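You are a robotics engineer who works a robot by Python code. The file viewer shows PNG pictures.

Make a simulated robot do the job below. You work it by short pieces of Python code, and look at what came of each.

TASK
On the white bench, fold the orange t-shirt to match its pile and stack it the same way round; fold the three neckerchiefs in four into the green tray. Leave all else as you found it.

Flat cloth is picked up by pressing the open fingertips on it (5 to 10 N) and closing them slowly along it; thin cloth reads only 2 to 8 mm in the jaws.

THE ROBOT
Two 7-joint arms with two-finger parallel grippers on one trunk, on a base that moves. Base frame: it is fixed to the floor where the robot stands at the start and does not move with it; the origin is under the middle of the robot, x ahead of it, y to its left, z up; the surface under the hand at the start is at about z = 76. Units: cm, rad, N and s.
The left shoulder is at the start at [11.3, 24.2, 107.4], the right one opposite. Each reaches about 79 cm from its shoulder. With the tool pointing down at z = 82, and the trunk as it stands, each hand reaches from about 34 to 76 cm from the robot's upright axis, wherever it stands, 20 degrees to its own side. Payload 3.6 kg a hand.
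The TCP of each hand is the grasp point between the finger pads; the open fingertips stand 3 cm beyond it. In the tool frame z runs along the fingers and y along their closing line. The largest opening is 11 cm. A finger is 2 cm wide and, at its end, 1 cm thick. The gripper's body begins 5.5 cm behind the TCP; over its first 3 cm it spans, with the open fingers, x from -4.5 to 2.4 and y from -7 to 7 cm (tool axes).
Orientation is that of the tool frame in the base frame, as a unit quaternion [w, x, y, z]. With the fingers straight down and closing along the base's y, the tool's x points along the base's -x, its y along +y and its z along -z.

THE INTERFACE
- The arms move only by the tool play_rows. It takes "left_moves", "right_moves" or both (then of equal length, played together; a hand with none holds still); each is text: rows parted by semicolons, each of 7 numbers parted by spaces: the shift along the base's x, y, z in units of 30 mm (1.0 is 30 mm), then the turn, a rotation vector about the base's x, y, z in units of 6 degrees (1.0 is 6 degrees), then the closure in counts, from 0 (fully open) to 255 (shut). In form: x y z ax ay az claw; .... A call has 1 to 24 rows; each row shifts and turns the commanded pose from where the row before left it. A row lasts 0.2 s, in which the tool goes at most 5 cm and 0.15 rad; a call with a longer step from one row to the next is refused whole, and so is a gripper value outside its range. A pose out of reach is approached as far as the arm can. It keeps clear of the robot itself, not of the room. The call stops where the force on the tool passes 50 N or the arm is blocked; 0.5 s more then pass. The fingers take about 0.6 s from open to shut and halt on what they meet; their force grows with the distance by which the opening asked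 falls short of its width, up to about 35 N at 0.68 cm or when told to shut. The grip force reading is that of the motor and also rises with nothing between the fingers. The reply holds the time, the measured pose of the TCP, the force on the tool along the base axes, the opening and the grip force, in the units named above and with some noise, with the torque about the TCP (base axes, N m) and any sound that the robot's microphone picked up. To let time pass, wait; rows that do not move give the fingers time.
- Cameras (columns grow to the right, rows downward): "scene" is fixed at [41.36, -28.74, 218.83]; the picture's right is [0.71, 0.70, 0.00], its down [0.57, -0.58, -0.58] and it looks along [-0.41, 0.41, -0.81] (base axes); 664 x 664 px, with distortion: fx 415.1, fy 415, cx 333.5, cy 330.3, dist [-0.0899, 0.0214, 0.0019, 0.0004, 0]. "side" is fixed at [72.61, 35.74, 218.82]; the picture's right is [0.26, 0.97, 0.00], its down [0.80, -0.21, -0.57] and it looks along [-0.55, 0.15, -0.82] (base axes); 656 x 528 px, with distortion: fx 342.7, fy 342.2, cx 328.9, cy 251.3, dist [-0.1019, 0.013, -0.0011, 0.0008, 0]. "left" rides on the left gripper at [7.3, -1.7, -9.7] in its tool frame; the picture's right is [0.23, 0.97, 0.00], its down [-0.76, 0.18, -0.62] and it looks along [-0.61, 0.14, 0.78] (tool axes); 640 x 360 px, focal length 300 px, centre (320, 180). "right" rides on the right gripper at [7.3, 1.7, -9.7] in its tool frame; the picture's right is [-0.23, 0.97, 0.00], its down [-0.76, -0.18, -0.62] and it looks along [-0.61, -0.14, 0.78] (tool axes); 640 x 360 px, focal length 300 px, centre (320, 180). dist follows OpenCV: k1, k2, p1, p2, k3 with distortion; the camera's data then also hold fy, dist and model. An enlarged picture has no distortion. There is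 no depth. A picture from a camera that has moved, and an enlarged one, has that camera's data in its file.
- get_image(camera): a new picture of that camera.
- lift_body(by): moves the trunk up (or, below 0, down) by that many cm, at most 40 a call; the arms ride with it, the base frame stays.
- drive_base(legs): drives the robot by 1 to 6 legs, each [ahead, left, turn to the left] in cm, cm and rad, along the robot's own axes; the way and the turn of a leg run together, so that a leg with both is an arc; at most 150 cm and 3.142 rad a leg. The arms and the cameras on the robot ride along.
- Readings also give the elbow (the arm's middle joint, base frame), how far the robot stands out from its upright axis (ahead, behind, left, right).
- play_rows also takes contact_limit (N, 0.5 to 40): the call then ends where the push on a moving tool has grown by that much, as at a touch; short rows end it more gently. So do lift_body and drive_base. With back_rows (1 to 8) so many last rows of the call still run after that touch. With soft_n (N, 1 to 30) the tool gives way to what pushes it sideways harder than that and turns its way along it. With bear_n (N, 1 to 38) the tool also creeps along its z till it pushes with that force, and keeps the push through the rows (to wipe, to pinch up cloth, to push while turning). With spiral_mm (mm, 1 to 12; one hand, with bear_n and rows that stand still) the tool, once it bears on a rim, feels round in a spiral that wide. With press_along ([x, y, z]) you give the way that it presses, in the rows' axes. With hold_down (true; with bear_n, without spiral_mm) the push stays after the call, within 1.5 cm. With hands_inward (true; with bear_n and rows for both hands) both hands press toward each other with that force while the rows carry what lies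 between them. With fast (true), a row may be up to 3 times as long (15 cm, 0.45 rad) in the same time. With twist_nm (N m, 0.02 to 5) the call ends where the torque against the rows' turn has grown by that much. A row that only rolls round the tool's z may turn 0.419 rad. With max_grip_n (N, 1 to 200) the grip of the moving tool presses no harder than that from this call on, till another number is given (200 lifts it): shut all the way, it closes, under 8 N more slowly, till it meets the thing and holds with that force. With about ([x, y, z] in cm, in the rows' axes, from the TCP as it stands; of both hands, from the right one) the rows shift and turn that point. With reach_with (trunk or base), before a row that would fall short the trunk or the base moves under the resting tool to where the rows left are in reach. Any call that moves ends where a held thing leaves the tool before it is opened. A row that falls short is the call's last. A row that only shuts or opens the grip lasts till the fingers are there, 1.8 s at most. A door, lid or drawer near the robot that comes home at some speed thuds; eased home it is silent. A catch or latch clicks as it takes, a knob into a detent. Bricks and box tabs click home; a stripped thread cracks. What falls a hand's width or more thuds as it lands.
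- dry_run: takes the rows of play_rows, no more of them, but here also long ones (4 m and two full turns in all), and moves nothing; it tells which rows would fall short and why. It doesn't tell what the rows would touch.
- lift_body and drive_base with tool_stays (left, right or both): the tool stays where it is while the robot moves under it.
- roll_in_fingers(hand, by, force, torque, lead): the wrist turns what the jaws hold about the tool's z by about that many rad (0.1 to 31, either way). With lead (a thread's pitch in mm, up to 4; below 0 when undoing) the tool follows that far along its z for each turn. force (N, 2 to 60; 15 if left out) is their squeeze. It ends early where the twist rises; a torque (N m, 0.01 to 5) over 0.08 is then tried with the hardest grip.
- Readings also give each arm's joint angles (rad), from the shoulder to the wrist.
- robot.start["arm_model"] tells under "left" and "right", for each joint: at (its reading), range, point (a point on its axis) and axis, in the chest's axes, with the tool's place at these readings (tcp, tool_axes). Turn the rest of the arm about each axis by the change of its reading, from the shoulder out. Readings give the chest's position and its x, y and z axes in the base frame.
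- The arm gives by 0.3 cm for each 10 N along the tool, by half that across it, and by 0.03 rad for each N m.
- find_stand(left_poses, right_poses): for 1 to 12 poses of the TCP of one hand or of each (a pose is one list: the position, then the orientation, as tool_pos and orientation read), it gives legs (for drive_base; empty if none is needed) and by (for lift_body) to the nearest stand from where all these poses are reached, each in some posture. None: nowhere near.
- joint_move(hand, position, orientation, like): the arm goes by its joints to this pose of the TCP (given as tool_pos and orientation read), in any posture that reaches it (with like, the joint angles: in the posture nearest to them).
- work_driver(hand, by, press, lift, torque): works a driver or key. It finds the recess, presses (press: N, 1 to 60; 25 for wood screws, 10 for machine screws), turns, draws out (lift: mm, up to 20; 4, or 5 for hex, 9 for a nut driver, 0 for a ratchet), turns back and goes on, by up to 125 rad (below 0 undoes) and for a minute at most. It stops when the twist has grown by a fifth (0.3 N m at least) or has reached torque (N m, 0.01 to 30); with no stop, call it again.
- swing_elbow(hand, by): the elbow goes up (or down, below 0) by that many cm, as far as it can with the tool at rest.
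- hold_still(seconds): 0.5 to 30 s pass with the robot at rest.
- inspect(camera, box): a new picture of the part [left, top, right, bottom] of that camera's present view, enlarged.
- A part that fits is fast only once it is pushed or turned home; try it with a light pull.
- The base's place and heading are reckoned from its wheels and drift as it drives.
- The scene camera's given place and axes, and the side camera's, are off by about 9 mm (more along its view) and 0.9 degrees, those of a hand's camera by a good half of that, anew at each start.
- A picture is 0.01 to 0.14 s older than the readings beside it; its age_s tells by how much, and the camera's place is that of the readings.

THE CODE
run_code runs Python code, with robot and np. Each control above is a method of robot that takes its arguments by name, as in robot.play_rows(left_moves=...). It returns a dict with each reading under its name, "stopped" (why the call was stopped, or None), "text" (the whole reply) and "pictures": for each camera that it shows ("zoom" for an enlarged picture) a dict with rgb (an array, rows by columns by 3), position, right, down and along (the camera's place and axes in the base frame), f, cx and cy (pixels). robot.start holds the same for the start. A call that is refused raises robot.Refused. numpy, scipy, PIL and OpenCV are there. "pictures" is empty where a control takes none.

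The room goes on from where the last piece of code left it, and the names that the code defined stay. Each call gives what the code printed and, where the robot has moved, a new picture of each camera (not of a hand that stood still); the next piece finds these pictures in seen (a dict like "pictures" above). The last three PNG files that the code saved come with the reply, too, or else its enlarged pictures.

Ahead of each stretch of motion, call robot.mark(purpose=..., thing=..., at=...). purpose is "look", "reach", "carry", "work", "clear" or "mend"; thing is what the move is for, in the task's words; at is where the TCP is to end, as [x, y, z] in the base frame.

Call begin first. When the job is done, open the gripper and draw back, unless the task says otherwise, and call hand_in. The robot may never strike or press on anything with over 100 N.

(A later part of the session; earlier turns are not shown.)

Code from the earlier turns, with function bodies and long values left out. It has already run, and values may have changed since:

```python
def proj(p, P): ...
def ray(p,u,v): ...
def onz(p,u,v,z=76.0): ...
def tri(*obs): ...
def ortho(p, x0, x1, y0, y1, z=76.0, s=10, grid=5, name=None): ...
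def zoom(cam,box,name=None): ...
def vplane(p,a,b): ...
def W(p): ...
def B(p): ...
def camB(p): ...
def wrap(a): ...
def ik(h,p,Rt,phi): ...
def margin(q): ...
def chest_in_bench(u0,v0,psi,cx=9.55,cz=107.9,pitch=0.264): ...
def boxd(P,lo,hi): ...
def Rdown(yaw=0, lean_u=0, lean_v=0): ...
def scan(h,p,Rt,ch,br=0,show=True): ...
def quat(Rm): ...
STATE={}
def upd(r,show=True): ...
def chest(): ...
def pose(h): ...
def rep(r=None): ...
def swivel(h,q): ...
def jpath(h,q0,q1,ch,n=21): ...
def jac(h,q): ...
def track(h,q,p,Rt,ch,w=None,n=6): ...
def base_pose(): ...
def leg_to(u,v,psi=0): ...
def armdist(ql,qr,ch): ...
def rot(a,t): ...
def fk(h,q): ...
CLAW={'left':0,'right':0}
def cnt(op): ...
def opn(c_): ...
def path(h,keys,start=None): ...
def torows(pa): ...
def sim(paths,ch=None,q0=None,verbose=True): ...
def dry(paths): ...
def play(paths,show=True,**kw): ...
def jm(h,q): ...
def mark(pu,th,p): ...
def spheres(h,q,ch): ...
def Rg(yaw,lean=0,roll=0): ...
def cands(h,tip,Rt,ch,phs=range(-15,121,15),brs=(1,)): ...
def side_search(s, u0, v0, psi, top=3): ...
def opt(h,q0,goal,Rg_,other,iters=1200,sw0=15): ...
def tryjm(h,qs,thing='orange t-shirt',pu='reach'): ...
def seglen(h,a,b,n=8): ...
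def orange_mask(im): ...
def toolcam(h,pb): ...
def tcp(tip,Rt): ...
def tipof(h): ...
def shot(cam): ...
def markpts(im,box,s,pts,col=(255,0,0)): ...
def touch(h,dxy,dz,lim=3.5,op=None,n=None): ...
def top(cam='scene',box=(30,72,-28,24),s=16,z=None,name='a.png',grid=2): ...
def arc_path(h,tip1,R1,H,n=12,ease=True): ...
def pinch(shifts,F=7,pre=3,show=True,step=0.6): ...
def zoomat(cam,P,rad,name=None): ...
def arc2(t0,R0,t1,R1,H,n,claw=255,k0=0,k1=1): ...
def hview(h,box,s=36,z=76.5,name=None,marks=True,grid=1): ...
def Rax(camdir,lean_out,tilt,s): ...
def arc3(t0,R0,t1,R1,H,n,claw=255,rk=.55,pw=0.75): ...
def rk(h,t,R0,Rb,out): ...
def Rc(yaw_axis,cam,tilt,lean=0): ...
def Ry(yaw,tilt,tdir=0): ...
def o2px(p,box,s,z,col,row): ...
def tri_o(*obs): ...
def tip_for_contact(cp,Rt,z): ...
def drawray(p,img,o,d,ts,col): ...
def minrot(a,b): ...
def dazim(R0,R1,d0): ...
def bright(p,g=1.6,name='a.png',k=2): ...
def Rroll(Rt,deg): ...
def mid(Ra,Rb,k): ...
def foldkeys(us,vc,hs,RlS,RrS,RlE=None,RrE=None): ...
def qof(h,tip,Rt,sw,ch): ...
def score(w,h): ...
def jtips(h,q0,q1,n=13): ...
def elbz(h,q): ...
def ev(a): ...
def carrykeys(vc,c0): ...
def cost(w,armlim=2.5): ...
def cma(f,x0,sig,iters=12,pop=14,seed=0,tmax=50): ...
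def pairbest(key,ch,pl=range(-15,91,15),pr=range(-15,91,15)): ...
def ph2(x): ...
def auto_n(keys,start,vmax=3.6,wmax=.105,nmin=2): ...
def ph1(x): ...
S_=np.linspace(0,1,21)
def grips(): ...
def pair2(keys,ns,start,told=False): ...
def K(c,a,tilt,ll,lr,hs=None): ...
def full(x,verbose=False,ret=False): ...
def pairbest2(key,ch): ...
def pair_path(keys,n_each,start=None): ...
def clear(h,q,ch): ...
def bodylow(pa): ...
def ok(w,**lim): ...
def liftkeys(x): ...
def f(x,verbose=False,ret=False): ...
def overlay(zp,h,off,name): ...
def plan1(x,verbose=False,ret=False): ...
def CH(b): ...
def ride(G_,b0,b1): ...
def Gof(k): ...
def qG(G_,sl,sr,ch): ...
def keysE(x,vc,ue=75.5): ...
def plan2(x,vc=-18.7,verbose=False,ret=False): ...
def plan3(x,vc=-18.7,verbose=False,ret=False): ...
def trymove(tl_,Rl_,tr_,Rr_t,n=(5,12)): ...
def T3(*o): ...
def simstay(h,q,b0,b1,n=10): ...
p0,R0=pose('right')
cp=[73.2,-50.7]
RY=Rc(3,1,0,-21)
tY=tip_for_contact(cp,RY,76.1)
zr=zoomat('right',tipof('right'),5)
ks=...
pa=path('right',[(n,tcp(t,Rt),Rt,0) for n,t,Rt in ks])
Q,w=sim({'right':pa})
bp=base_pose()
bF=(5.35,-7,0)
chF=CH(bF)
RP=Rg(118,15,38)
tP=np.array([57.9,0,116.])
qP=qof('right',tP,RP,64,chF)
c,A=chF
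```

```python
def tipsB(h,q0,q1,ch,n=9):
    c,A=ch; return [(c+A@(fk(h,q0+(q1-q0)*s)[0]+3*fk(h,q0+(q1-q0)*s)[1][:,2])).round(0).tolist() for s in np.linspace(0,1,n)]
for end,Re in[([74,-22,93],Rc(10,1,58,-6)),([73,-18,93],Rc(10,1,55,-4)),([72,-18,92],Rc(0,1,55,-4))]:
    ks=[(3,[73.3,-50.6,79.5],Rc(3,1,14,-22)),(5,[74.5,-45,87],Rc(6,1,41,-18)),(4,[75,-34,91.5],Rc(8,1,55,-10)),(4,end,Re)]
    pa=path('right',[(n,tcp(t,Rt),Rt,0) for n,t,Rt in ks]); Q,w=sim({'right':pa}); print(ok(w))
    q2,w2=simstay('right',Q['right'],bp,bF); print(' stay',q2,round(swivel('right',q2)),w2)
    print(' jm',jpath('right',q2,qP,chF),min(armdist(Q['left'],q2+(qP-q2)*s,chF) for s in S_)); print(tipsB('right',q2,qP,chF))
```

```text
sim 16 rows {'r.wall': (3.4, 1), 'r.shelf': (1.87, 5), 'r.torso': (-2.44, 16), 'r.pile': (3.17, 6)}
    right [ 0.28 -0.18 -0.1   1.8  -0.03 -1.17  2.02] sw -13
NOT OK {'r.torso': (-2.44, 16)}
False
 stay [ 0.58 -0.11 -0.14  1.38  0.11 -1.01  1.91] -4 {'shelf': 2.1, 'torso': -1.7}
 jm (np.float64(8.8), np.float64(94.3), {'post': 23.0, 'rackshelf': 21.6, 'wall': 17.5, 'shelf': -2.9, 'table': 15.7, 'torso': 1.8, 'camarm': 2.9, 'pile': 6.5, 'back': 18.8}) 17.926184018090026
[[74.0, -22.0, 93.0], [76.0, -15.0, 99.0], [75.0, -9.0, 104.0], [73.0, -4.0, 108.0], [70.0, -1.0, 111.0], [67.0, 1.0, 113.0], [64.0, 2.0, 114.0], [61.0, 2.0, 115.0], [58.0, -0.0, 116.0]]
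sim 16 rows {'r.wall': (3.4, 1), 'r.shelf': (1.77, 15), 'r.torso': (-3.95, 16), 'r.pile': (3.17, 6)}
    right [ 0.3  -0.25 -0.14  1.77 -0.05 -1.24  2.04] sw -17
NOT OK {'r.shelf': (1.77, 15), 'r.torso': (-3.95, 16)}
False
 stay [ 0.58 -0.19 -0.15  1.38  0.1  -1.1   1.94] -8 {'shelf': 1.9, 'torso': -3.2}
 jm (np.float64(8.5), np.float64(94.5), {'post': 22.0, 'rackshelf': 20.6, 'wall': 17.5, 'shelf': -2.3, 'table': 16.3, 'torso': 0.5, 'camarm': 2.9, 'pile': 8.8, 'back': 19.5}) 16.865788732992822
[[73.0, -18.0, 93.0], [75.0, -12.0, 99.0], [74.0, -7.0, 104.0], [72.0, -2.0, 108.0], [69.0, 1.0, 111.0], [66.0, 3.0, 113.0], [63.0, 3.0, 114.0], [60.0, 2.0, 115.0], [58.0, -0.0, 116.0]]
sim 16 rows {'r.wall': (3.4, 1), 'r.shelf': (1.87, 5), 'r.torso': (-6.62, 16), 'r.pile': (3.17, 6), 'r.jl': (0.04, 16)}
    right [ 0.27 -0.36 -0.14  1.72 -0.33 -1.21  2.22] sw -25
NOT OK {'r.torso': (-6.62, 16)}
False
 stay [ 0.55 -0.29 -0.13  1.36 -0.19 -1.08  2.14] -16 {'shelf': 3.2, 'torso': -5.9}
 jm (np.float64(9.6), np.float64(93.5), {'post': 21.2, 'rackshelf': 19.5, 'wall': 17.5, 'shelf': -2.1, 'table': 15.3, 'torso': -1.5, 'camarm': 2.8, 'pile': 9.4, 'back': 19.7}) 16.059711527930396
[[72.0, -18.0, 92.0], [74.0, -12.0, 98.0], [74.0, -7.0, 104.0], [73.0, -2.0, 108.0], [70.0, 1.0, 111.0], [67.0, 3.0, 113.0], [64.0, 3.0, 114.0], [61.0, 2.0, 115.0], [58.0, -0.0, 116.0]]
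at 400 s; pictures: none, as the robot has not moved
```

```python
ks=[(3,[73.3,-50.6,79.5],Rc(3,1,15,-23)),(5,[74.5,-45,86.8],Rc(6,1,43,-19)),(3,[75.5,-37,90.5],Rc(8,1,54,-14))]
pa=path('right',[(n,tcp(t,Rt),Rt,0) for n,t,Rt in ks]); Q,w=sim({'right':pa}); print(ok(w)); ch=chest(); q1=Q['right']
best=[]
for t_ in([70,-8,93],[69,-6,94],[71,-10,93]):
  for yaw in(15,30):
    for tilt in (50,62):
      for roll in(0,-35,-70):
        for sw in(30,45,60):
            Rv=Rroll(Rc(yaw,1,tilt,0),roll); qv=qof('right',np.array(t_,float),Rv,sw,ch)
            if qv is None or margin(qv)<.15: continue
            a=jpath('right',q1,qv,ch,n=9); b=jpath('right',qv,qP,chF,n=9); tb=np.array(tipsB('right',qv,qP,chF)); ta=np.array(tipsB('right',q1,qv,ch))
            m=min(min(v+(1 if k=='camarm' else 0) for k,v in a[2].items()),min(v+(1 if k=='camarm' else 0) for k,v in b[2].items()),66.5+3-tb[tb[:,2]>101][:,0].max())
            best.append((round(m,1),round(np.abs(qv-q1).max()+np.abs(qP-qv).max(),2),t_,yaw,tilt,roll,sw,qv))
best.sort(key=lambda t:(-min(t[0],3.6),t[1]))
for b in best[:6]: print(b)
qv=best[0][-1]; print(jpath('right',q1,qv,ch),tipsB('right',q1,qv,ch)); print(jpath('right',qv,qP,chF),tipsB('right',qv,qP,chF))
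print(min(armdist(Q['left'],q1+(qv-q1)*s,ch) for s in S_),min(armdist(Q['left'],qv+(qP-qv)*s,chF) for s in S_))
```

```text
sim 11 rows {'r.wall': (3.47, 1), 'r.shelf': (2.4, 4), 'r.torso': (2.89, 11), 'r.pile': (2.6, 8)}
    right [ 0.28  0.03  0.09  1.77  0.11 -1.2   1.99] sw 2
True
(0.8, np.float64(2.59), [71, -10, 93], 30, 62, -70, 30, array([ 0.51,  0.32, -0.73,  1.76,  0.29, -1.02,  1.18]))
(0.7, np.float64(2.95), [71, -10, 93], 15, 62, -70, 30, array([ 0.58,  0.26, -0.88,  1.73,  0.08, -1.3 ,  1.65]))
(0.7, np.float64(3.02), [70, -8, 93], 15, 62, -70, 30, array([ 0.6 ,  0.23, -0.94,  1.71,  0.07, -1.35,  1.72]))
(0.6, np.float64(2.71), [70, -8, 93], 30, 62, -70, 30, array([ 0.53,  0.3 , -0.8 ,  1.76,  0.24, -1.05,  1.26]))
(0.2, np.float64(2.3), [71, -10, 93], 30, 50, -70, 30, array([ 0.61,  0.28, -0.72,  1.74,  0.57, -1.34,  1.18]))
(0.2, np.float64(2.85), [71, -10, 93], 30, 62, -35, 30, array([ 0.51,  0.32, -0.73,  1.76,  0.29, -1.02,  1.79]))
(np.float64(4.8), np.float64(92.2), {'post': 32.6, 'rackshelf': 37.4, 'wall': 7.9, 'shelf': 0.8, 'table': 13.3, 'torso': 2.9, 'camarm': 6.9, 'pile': 4.2, 'back': 17.5}) [[75.0, -37.0, 91.0], [77.0, -33.0, 92.0], [77.0, -29.0, 94.0], [77.0, -25.0, 95.0], [77.0, -21.0, 95.0], [76.0, -18.0, 96.0], [74.0, -15.0, 95.0], [73.0, -12.0, 94.0], [71.0, -10.0, 93.0]]
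(np.float64(5.1), np.float64(94.3), {'post': 23.2, 'rackshelf': 22.4, 'wall': 11.0, 'shelf': 2.4, 'table': 14.9, 'torso': 8.1, 'camarm': 3.1, 'pile': 9.0, 'back': 24.1}) [[64.0, -13.0, 93.0], [65.0, -10.0, 95.0], [66.0, -8.0, 97.0], [66.0, -5.0, 99.0], [65.0, -3.0, 102.0], [64.0, -2.0, 105.0], [62.0, -1.0, 109.0], [60.0, -0.0, 112.0], [58.0, -0.0, 116.0]]
17.484481041371957 15.035851401324154
at 400 s; pictures: none, as the robot has not moved
```

```python
best=[]
for t_ in([70,-8,91],[70,-10,89],[68,-8,91]):
  for yaw in(15,25):
    for tilt in (64,72,80):
      for roll in(-35,-70,-100):
        for sw in(20,30,42):
            Rv=Rroll(Rc(yaw,1,tilt,0),roll); qv=qof('right',np.array(t_,float),Rv,sw,ch)
            if qv is None or margin(qv)<.15: continue
            a=jpath('right',q1,qv,ch,n=9); b=jpath('right',qv,qP,chF,n=9); tb=np.array(tipsB('right',qv,qP,chF))
            adj={'camarm':1,'torso':1}
            m=min(min(v+adj.get(k,0) for k,v in a[2].items()),min(v+adj.get(k,0) for k,v in b[2].items()),66.5+3-tb[tb[:,2]>101][:,0].max())
            best.append((round(m,1),round(np.abs(qv-q1).max()+np.abs(qP-qv).max(),2),t_,yaw,tilt,roll,sw,qv))
best.sort(key=lambda t:(-min(t[0],3.4),t[1]))
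for b in best[:6]: print(b)
qv=best[0][-1]; print(jpath('right',q1,qv,ch),tipsB('right',q1,qv,ch)); print(jpath('right',qv,qP,chF),tipsB('right',qv,qP,chF))
print(min(armdist(Q['left'],q1+(qv-q1)*s,ch) for s in S_),min(armdist(Q['left'],qv+(qP-qv)*s,chF) for s in S_))
```

```text
(2.9, np.float64(3.13), [68, -8, 91], 15, 64, -100, 20, array([ 0.45,  0.18, -0.86,  1.72, -0.11, -1.24,  1.12]))
(2.9, np.float64(3.23), [68, -8, 91], 25, 64, -100, 20, array([ 0.4 ,  0.22, -0.76,  1.76,  0.01, -1.03,  0.81]))
(2.7, np.float64(2.85), [70, -8, 91], 25, 64, -70, 20, array([ 0.43,  0.19, -0.73,  1.7 ,  0.03, -0.99,  1.28]))
(2.7, np.float64(3.13), [68, -8, 91], 15, 64, -70, 20, array([ 0.45,  0.18, -0.86,  1.72, -0.11, -1.24,  1.64]))
(2.6, np.float64(2.9), [68, -8, 91], 25, 64, -70, 20, array([ 0.4 ,  0.22, -0.76,  1.76,  0.01, -1.03,  1.33]))
(2.6, np.float64(3.6), [68, -8, 91], 15, 72, -35, 20, array([ 0.42,  0.19, -0.9 ,  1.68, -0.37, -1.1 ,  2.37]))
(np.float64(4.1), np.float64(92.2), {'post': 27.2, 'rackshelf': 36.3, 'wall': 12.2, 'shelf': 3.0, 'table': 11.5, 'torso': 2.9, 'camarm': 6.0, 'pile': 4.2, 'back': 17.9}) [[75.0, -37.0, 91.0], [76.0, -33.0, 92.0], [76.0, -29.0, 92.0], [76.0, -24.0, 93.0], [75.0, -21.0, 93.0], [74.0, -17.0, 93.0], [72.0, -14.0, 93.0], [70.0, -11.0, 92.0], [68.0, -8.0, 91.0]]
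(np.float64(5.8), np.float64(92.2), {'post': 23.2, 'rackshelf': 22.4, 'wall': 15.6, 'shelf': 2.8, 'table': 11.3, 'torso': 4.9, 'camarm': 3.0, 'pile': 11.5, 'back': 24.4}) [[62.0, -11.0, 91.0], [64.0, -9.0, 92.0], [65.0, -7.0, 94.0], [65.0, -5.0, 96.0], [65.0, -3.0, 99.0], [64.0, -2.0, 103.0], [63.0, -1.0, 107.0], [61.0, -0.0, 111.0], [58.0, -0.0, 116.0]]
9.818594020046053 9.640492770208905
at 400 s; pictures: none, as the robot has not moved
```

```python
mark('carry','yellow neckerchief',pa[-1][0]); r=play({'right':pa})
if not r['stopped'] and STATE['right_opening']>.08:
    q1=np.array(STATE['right_joint angles']); a=jpath('right',q1,qv,chest()); print(a)
    if a[2]['shelf']>2.4 and a[2]['pile']>3:
        r=tryjm('right',[qv],thing='yellow neckerchief',pu='carry')
pl=shot('left'); bright(pl,1.3,'a.png')
```

```text
right joints allow a turn about the tool's z of : [0.524, -6.283]
l tcp [ 50.68   8.46 100.21] z [ 0.93  0.05 -0.37] y [ 0.06 -1.   -0.  ] open 2.56 grip 0.0 F [ 0.82  0.07 -0.2 ] 
    q [ 0.11  0.56 -0.68  2.42  0.   -1.39 -1.9 ] elb [13. 26. 98.] torso 4.7
r tcp [ 72.97 -36.71  91.8 ] z [ 0.81 -0.13 -0.57] y [0.58 0.08 0.81] open 0.2 grip 35.5 F [ 0.46 -0.28 -0.2 ] 
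    q [ 0.27  0.02  0.09  1.77  0.11 -1.19  1.98] elb [ 30. -36.  95.] torso 2.8
(np.float64(4.1), np.float64(91.8), {'post': 27.2, 'rackshelf': 36.3, 'wall': 12.2, 'shelf': 3.3, 'table': 11.5, 'torso': 2.8, 'camarm': 6.0, 'pile': 3.8, 'back': 18.0})
l tcp [ 50.68   8.46 100.22] z [ 0.93  0.05 -0.37] y [ 0.06 -1.   -0.  ] open 2.56 grip 0.0 F [ 0.61  0.   -0.4 ] 
    q [ 0.11  0.56 -0.68  2.42  0.   -1.39 -1.9 ] elb [13. 26. 98.] torso 4.6
r tcp [65.37 -8.8  92.39] z [ 0.87  0.23 -0.44] y [-0.33  0.93 -0.16] open 0.2 grip 34.9 F [0.05 0.3  0.  ] 
    q [ 0.48  0.2  -0.9   1.73 -0.09 -1.27  1.16] elb [ 35. -38.  97.] torso 5.4
accepted [ 0.45  0.18 -0.86  1.72 -0.11 -1.24  1.12] 405.7
at 406 s; pictures: scene, right, side, a.png
```

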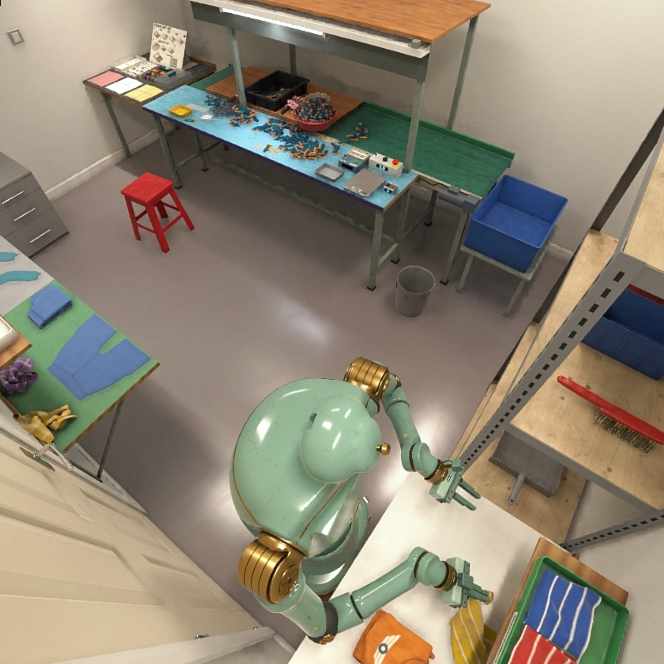

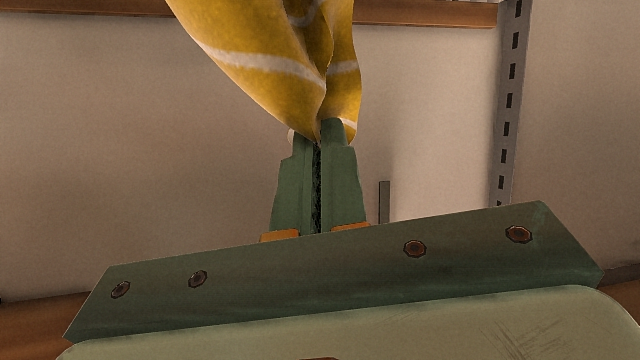

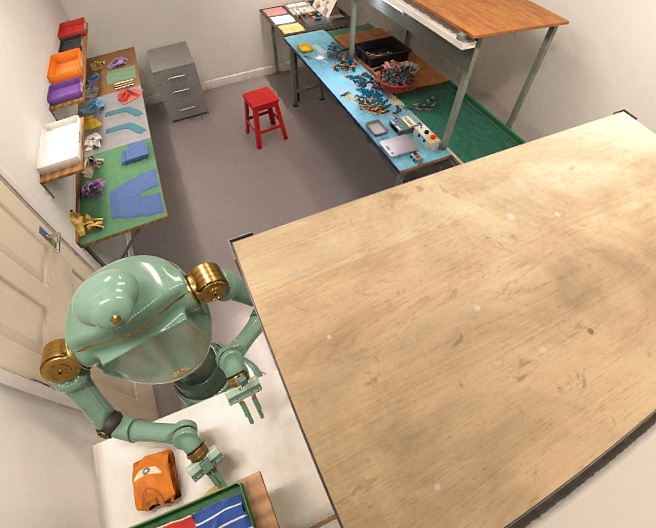

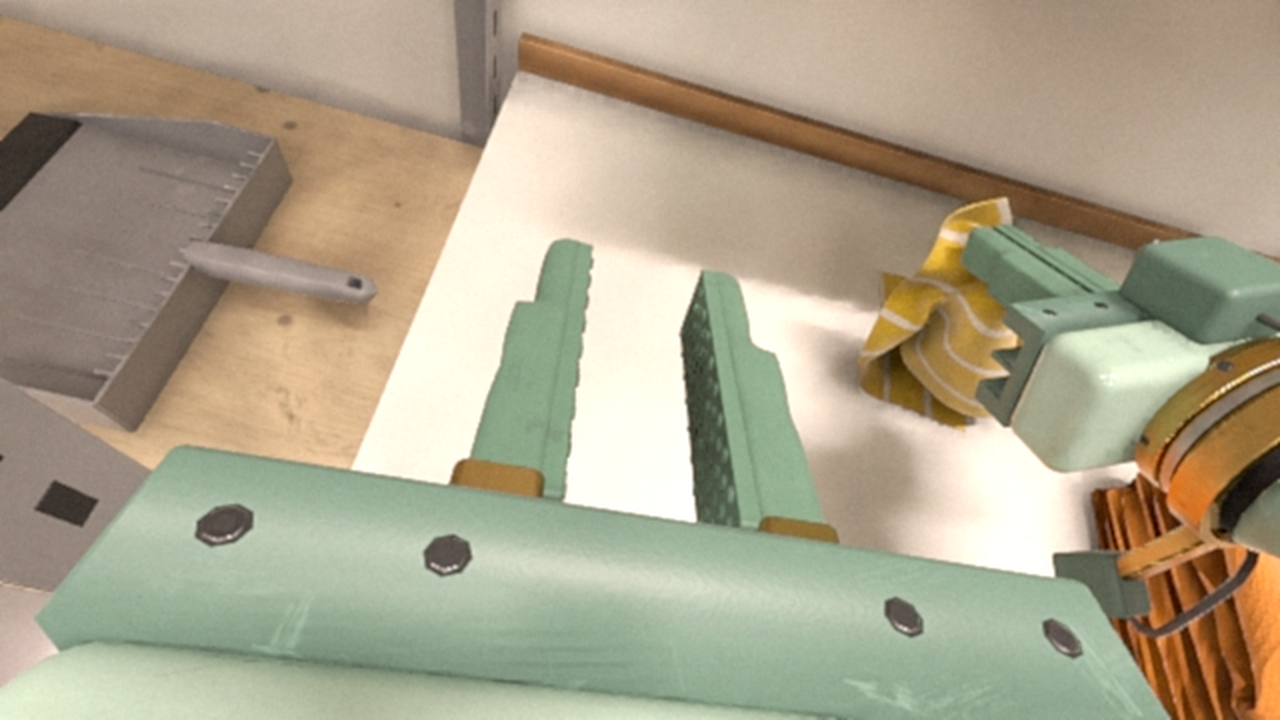

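```python
bp=base_pose(); G_=ride((tipof('left'),tipof('right'),pose('left')[1],pose('right')[1]),bp,bF)
mark('carry','yellow neckerchief',tcp(G_[1],G_[3])); r=upd(robot.drive_base(legs=[leg_to(*bF)]),False); print(r['stopped'],base_pose())
ch=chest(); q1=np.array(STATE['right_joint angles']); qP=qof('right',tP,RP,64,ch); a=jpath('right',q1,qP,ch); print(a,tipsB('right',q1,qP,ch),tipof('left'))
if a[2]['shelf']>2.2:
    r=tryjm('right',[qP],thing='yellow neckerchief',pu='carry')
    upd(robot.hold_still(seconds=.5),False)
    pl=shot('left'); bright(pl,1.3,'l.png',2); zs=zoomat('scene',[56,0,100],17,'s.png'); zd=zoomat('side',[56,0,100],15,'d.png')
```

```text
None (np.float64(5.298944175382174), np.float64(-7.320204274894473), np.float64(-0.00482496193148399))
(np.float64(5.7), np.float64(92.4), {'post': 23.2, 'rackshelf': 22.4, 'wall': 14.8, 'shelf': 2.9, 'table': 11.5, 'torso': 5.4, 'camarm': 3.0, 'pile': 11.4, 'back': 24.5}) [[61.0, -11.0, 91.0], [63.0, -9.0, 92.0], [64.0, -7.0, 94.0], [65.0, -6.0, 96.0], [65.0, -4.0, 99.0], [64.0, -3.0, 102.0], [63.0, -2.0, 107.0], [61.0, -1.0, 111.0], [58.0, -0.0, 116.0]] [49.86  7.88 99.1 ]
l tcp [ 47.12   8.16 100.2 ] z [ 0.92 -0.1  -0.37] y [-0.11 -0.99 -0.  ] open 2.56 grip 0.1 F [ 0.69 -0.11 -0.5 ] 
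    q [ 0.11  0.56 -0.68  2.42  0.   -1.39 -1.9 ] elb [13. 32. 98.] torso 4.6
r tcp [ 57.39  -1.31 118.66] z [ 0.12  0.42 -0.9 ] y [-0.88 -0.37 -0.29] open 0.2 grip 34.8 F [-0.3   0.05 -0.1 ] 
    q [ 1.63  0.12 -1.13  1.33  2.06 -1.86 -0.25] elb [ 42. -33. 125.] camarm 3.2
accepted [ 1.63  0.12 -1.13  1.32  2.06 -1.86 -0.26] 410.2
at 413 s; pictures: scene, right, left, side, l.png, s.png, d.png
```

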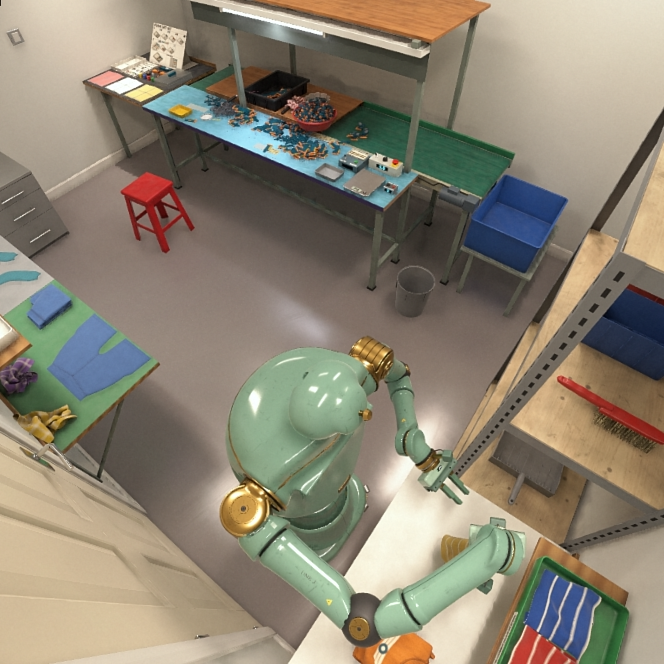

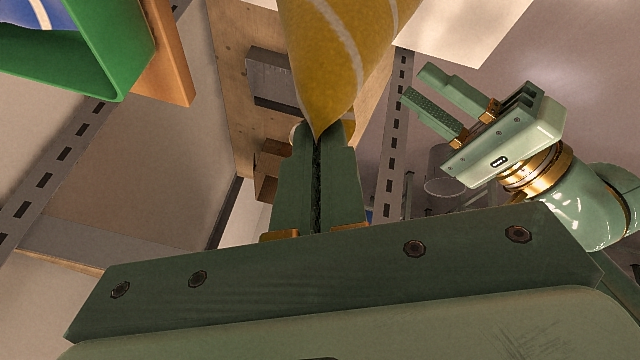

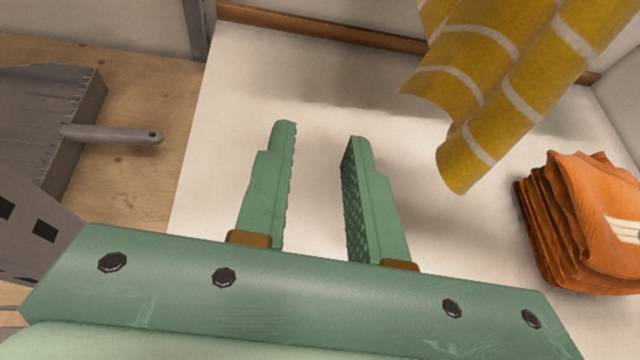

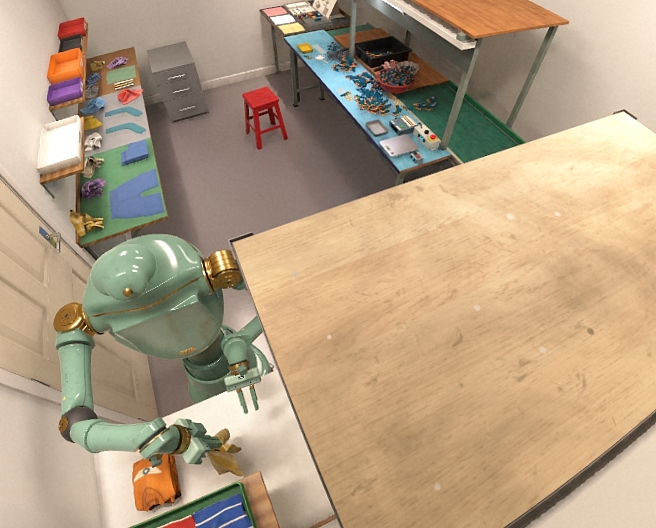

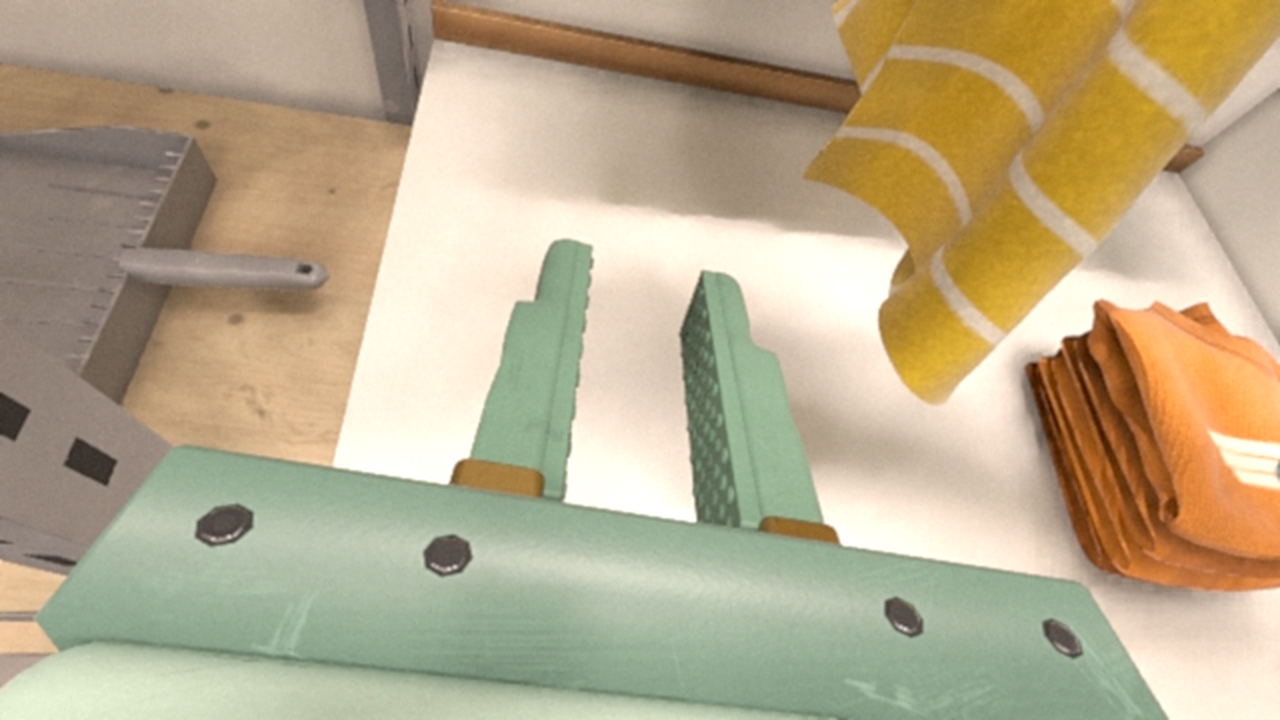

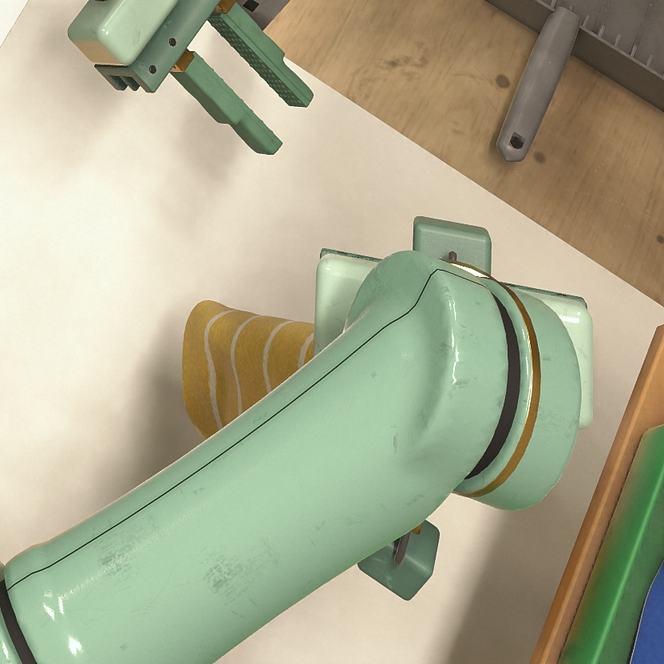

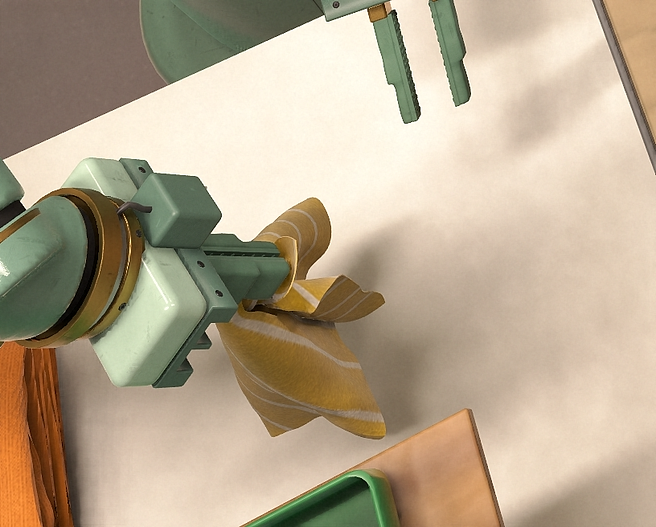

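```python
LOFF=np.array([0,-1.1,0])
zd=zoomat('side',[57,1,96],7); bright(zd,1.15,'d.png',2)
zl=camB(zoom('left',[340,0,560,210])); zl['position']=zl['position']-LOFF; bright(zl,1.3,'l.png',2)
zr=camB(zoom('right',[230,0,450,160])); bright(zr,1.5,'r.png',2)
```

```text
at 413 s; pictures: d.png, l.png, r.png
```

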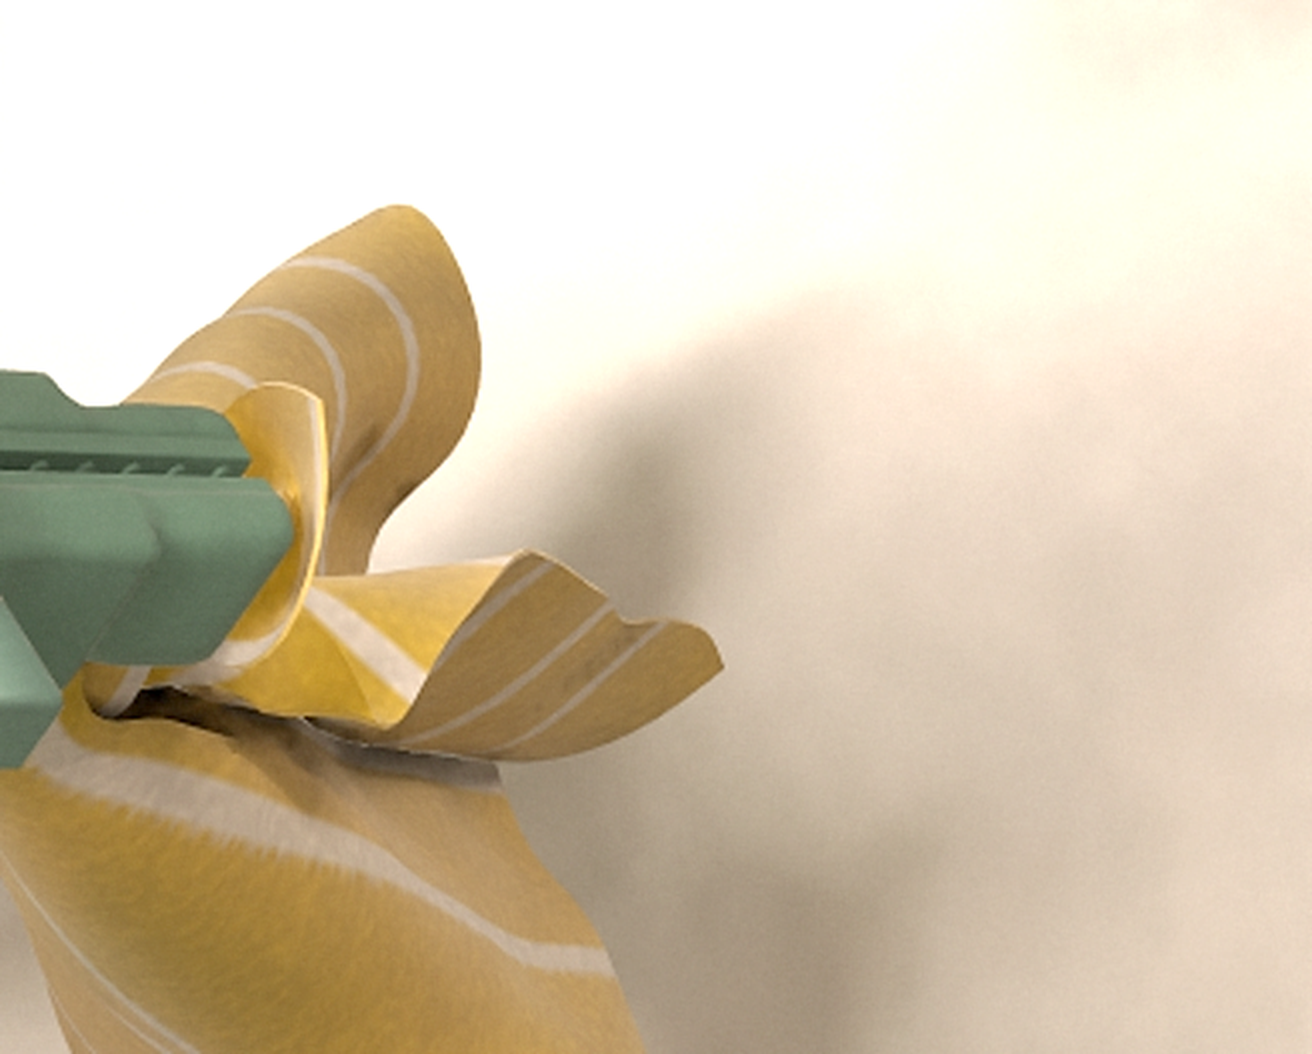

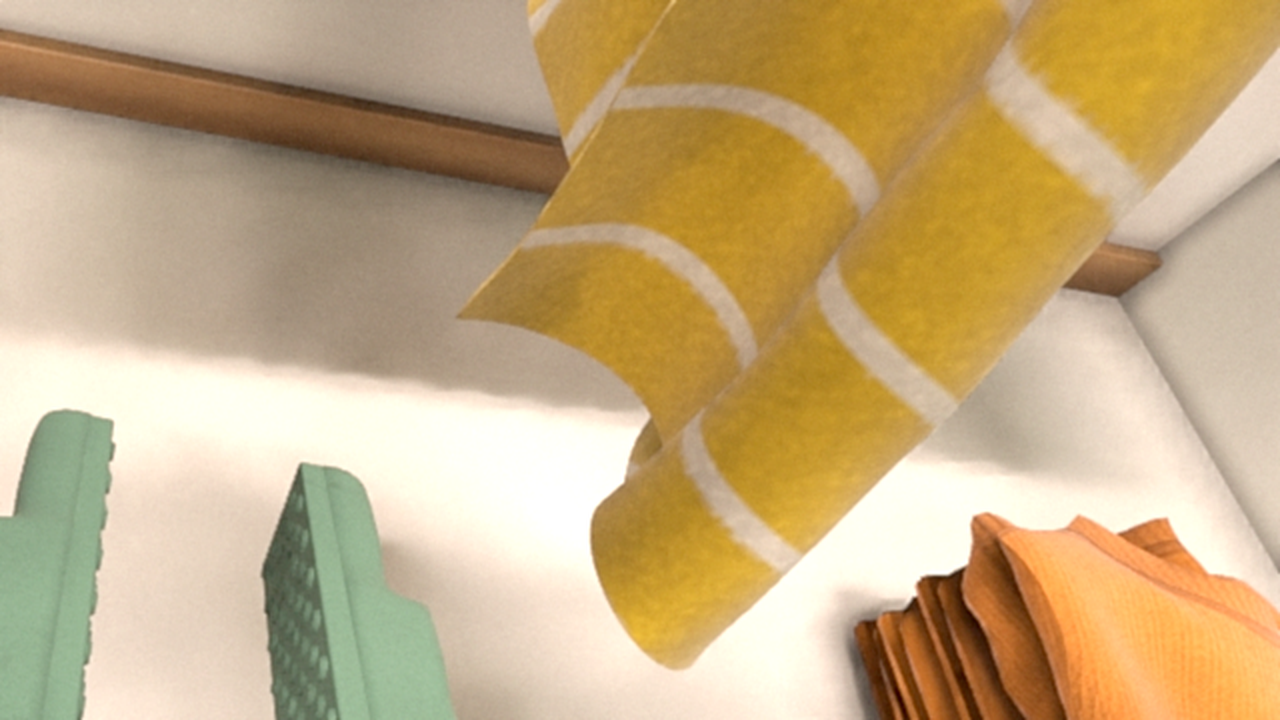

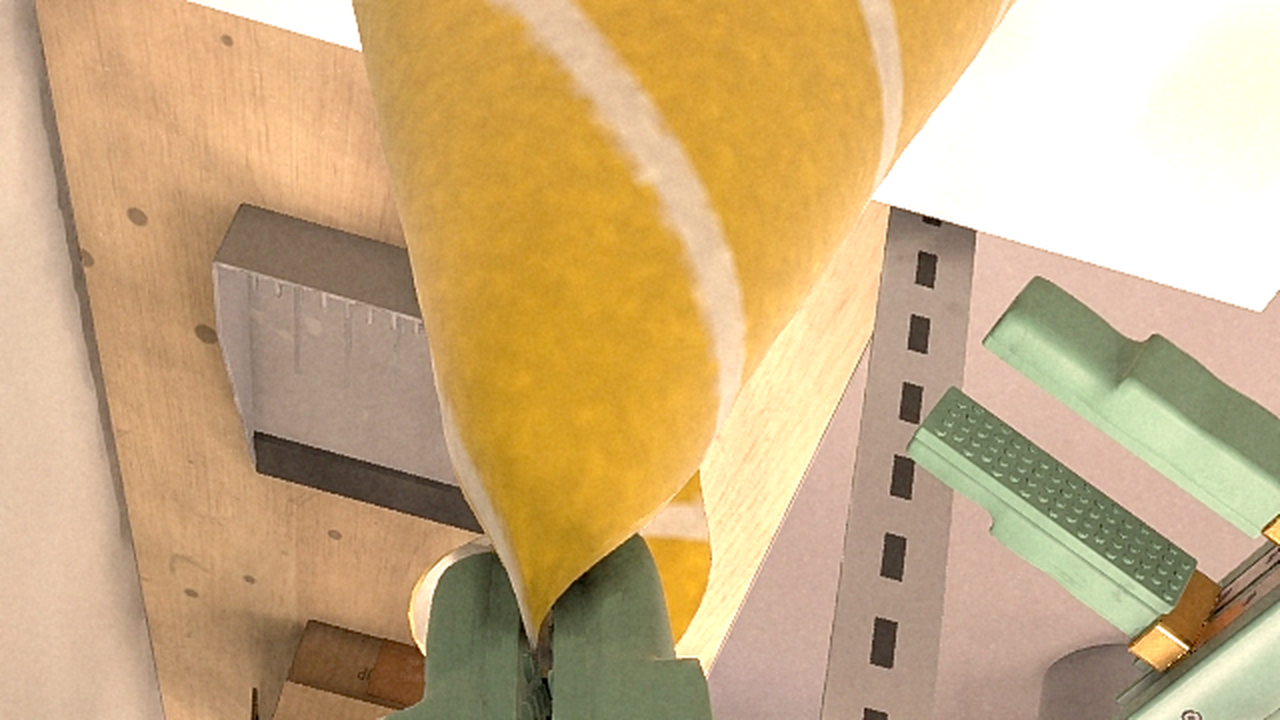

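```python
Cn,e=T3((zd,723,667),(zl,457,317)); print('corner',Cn,e)
S7,e=T3((zd,665,623),(zl,522,242)); print('s7',S7,e)
S6,e=T3((zd,615,608),(zl,617,98)); print('s6',S6,e)
# edge C: match side points to the left-camera curve
curve=np.array([(457,317),(500,322),(550,338),(600,365),(635,393),(652,418),(664,448)])/2
cc=np.concatenate([np.linspace(curve[i],curve[i+1],20) for i in range(len(curve)-1)])
for p in[(690,692),(650,720),(600,747),(550,759)]:
    rs=[tri((zd,p[0]/2,p[1]/2),(zl,*c_)) for c_ in cc]; k=np.argmin([r_[1][0] for r_ in rs]); print(p,rs[k],np.linalg.norm(rs[k][0]-Cn).round(1))
print('near lobe',T3((zd,400,205),(zl,675,668)))
```

```text
corner [59.02  1.37 94.3 ] [0.08, 0.08]
s7 [58.5   1.23 97.08] [0.07, 0.07]
s6 [ 58.51   1.19 100.5 ] [0.14, 0.14]
(690, 692) (array([59.14,  0.86, 94.2 ]), [0.0, 0.0]) 0.5
(650, 720) (array([59.25,  0.2 , 94.12]), [0.01, 0.01]) 1.2
(600, 747) (array([59.25, -0.65, 94.  ]), [0.01, 0.01]) 2.1
(550, 759) (array([59.1 , -1.37, 93.99]), [0.02, 0.02]) 2.8
near lobe (array([50.35, -1.98, 93.89]), [0.42, 0.42])
at 413 s; pictures: none, as the robot has not moved
```

```python
zd2=zoomat('side',[61,-1,95],10); bright(zd2,1.15,'d.png',2)
print('A s1 on D',T3((zd,612,962),(zl,568,158)))
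for z in(91,93,95): print(z,onz(zd,250,383,z).round(1),onz(zd,306,481,z).round(1))
zs=zoomat('scene',[58,-2,95],10); bright(zs,1.1,'s.png',1)
```

```text
A s1 on D (array([62.31, -0.83, 96.65]), [0.18, 0.18])
91 [58.4 -2.8 91. ] [61.7 -1.8 91. ]
93 [58.7 -2.3 93. ] [61.9 -1.4 93. ]
95 [59.  -1.9 95. ] [62.2 -1.  95. ]
at 413 s; pictures: d.png, s.png
```

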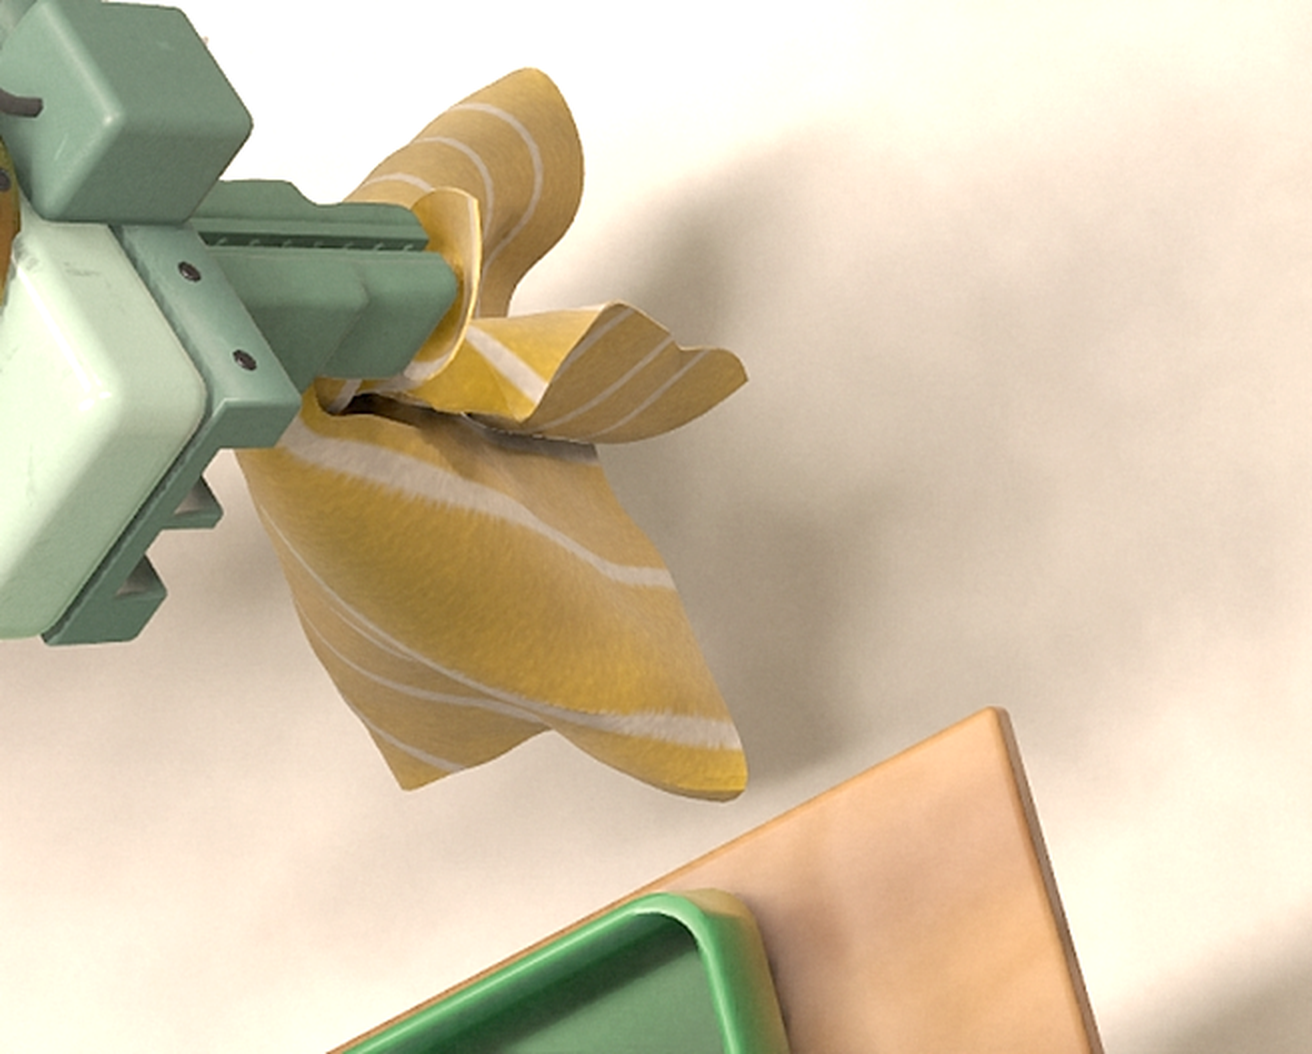

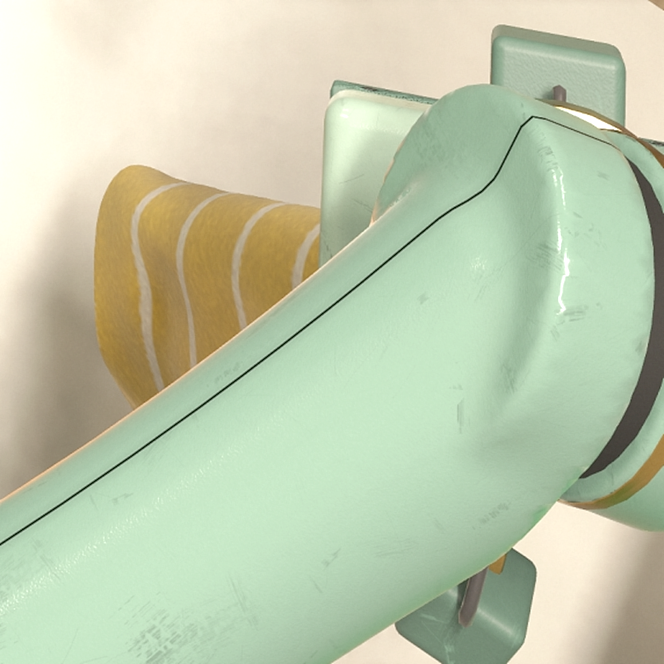

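```python
ch=chest(); R0r=pose('right')[1]; print(R0r[:,0],Rroll(R0r,-28)[:,0])
RP2=Rroll(R0r,-28); tP2=np.array([56.8,-7.5,116.5])
for yaw in(125,135,145):
    for c_ in cands('left',[57.3,-6.8,95.3],Rg(yaw,72),ch,phs=range(0,61,15)): print(yaw,c_[0],c_[1],round(c_[2],1),c_[3])
Rpre=Rg(135,70); tpre=np.array([52.2,-1.6,97.2])
pl=path('left',[(8,tcp(tpre,Rpre),Rpre,3.0)]); pr=path('right',[(8,tcp(tP2,RP2),RP2,0)])
Q,w=sim({'left':pl,'right':pr}); print(ok(w),w['arms'])
for R_ in (Rg(0,36),Rg(17,36),Rroll(Rg(17,36),20)):
    print(R_[:,0],R_[:,2])
    for c_ in cands('right',[53.5,-12,104],R_,ch,phs=range(20,81,15)): print('  R',c_[0],c_[1],round(c_[2],1),c_[3])
```

```text
[ 0.45 -0.83 -0.32] [ 0.81 -0.56 -0.15]
125 0 [ 0.24  0.   -0.21  1.8   1.22 -1.17  2.62] 1.8 torso
125 15 [ 0.3   0.19 -0.39  1.8   1.21 -0.96  2.72] 5.4 torso
125 30 [ 0.4   0.37 -0.59  1.8   1.17 -0.76  2.84] 5.0 post
135 0 [ 0.18  0.03 -0.31  1.89  0.91 -0.97  2.82] 1.6 torso
135 45 [ 0.54  0.53 -0.92  1.89  0.46 -0.57 -2.62] 5.7 post
135 60 [ 0.75  0.63 -1.2   1.89  0.17 -0.53 -2.16] 4.0 post
145 15 [ 0.26  0.23 -0.6   1.93  0.38 -0.78 -2.81] 5.7 torso
145 30 [ 0.4   0.39 -0.81  1.93  0.22 -0.75 -2.46] 8.8 torso
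145 45 [ 0.58  0.51 -1.05  1.93  0.07 -0.77 -2.09] 7.5 post
145 60 [ 0.81  0.59 -1.33  1.93 -0.05 -0.82 -1.73] 5.1 post
sim 8 rows {'l.jl': (0.11, 1), 'r.camarm': (3.35, 1)}
    left [ 0.56  0.8  -1.01  2.15  0.35 -0.61 -2.33] sw 61
    right [ 1.55  0.31 -1.03  1.53  2.14 -1.99 -0.68] sw 60
True (19.76, 1)
[-0.81  0.   -0.59] [ 0.59  0.   -0.81]
  R 35 [ 0.91  0.18 -0.9   2.07  1.47 -2.74  2.2 ] 5.4 camarm
  R 50 [ 1.1   0.29 -1.09  2.07  1.5  -2.52  2.25] 6.5 camarm
  R 65 [ 1.31  0.37 -1.31  2.07  1.51 -2.28  2.28] 7.6 camarm
  R 80 [ 1.54  0.4  -1.55  2.07  1.5  -2.02  2.3 ] 8.7 camarm
[-0.77 -0.24 -0.59] [ 0.56  0.17 -0.81]
  R 20 [ 0.71  0.1  -0.65  2.13  1.27 -2.56  1.55] 3.1 camarm
  R 35 [ 0.86  0.26 -0.82  2.13  1.35 -2.4   1.66] 5.0 camarm
  R 50 [ 1.05  0.4  -1.02  2.13  1.38 -2.2   1.74] 6.1 camarm
  R 65 [ 1.27  0.49 -1.25  2.13  1.38 -1.97  1.8 ] 6.5 wall
  R 80 [ 1.52  0.53 -1.52  2.13  1.38 -1.74  1.85] 5.4 wall
[-0.83  0.1  -0.55] [ 0.56  0.17 -0.81]
  R 20 [ 0.71  0.1  -0.65  2.13  1.27 -2.56  1.9 ] 5.1 camarm
  R 35 [ 0.86  0.26 -0.82  2.13  1.35 -2.4   2.01] 6.2 camarm
  R 50 [ 1.05  0.4  -1.02  2.13  1.38 -2.2   2.09] 7.3 camarm
  R 65 [ 1.27  0.49 -1.25  2.13  1.38 -1.97  2.15] 6.5 wall
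  R 80 [ 1.52  0.53 -1.52  2.13  1.38 -1.74  2.2 ] 5.4 wall
at 413 s; pictures: none, as the robot has not moved
```

```python
mark('reach','yellow neckerchief',pl[-1][0]); r=play({'left':pl,'right':pr})
pl_=shot('left'); bright(pl_,1.3,'l.png',2); zd=zoomat('side',[56,-5,96],8); bright(zd,1.15,'d.png',2); zs=zoomat('scene',[56,-5,96],9,'s.png')
```

```text
left joints allow a turn about the tool's z of : [2.443, -4.014]
   right joints allow a turn about the tool's z of : [4.363, -2.793]
l tcp [50.16  0.4  98.18] z [ 0.66 -0.67 -0.34] y [-0.71 -0.71  0.  ] open 2.84 grip 0.0 F [-0.22  0.54 -1.3 ] 
    q [ 0.56  0.81 -1.02  2.15  0.34 -0.6  -2.32] elb [ 23.  38. 105.] post 6.2
r tcp [ 56.38  -8.75 119.17] z [ 0.12  0.41 -0.9 ] y [-0.57 -0.72 -0.4 ] open 0.2 grip 35.3 F [-0.08  0.11 -0.7 ] 
    q [ 1.56  0.31 -1.03  1.53  2.14 -1.99 -0.68] elb [ 41. -39. 123.] camarm 4.4
at 417 s; pictures: scene, right, left, side, l.png, d.png, s.png
```

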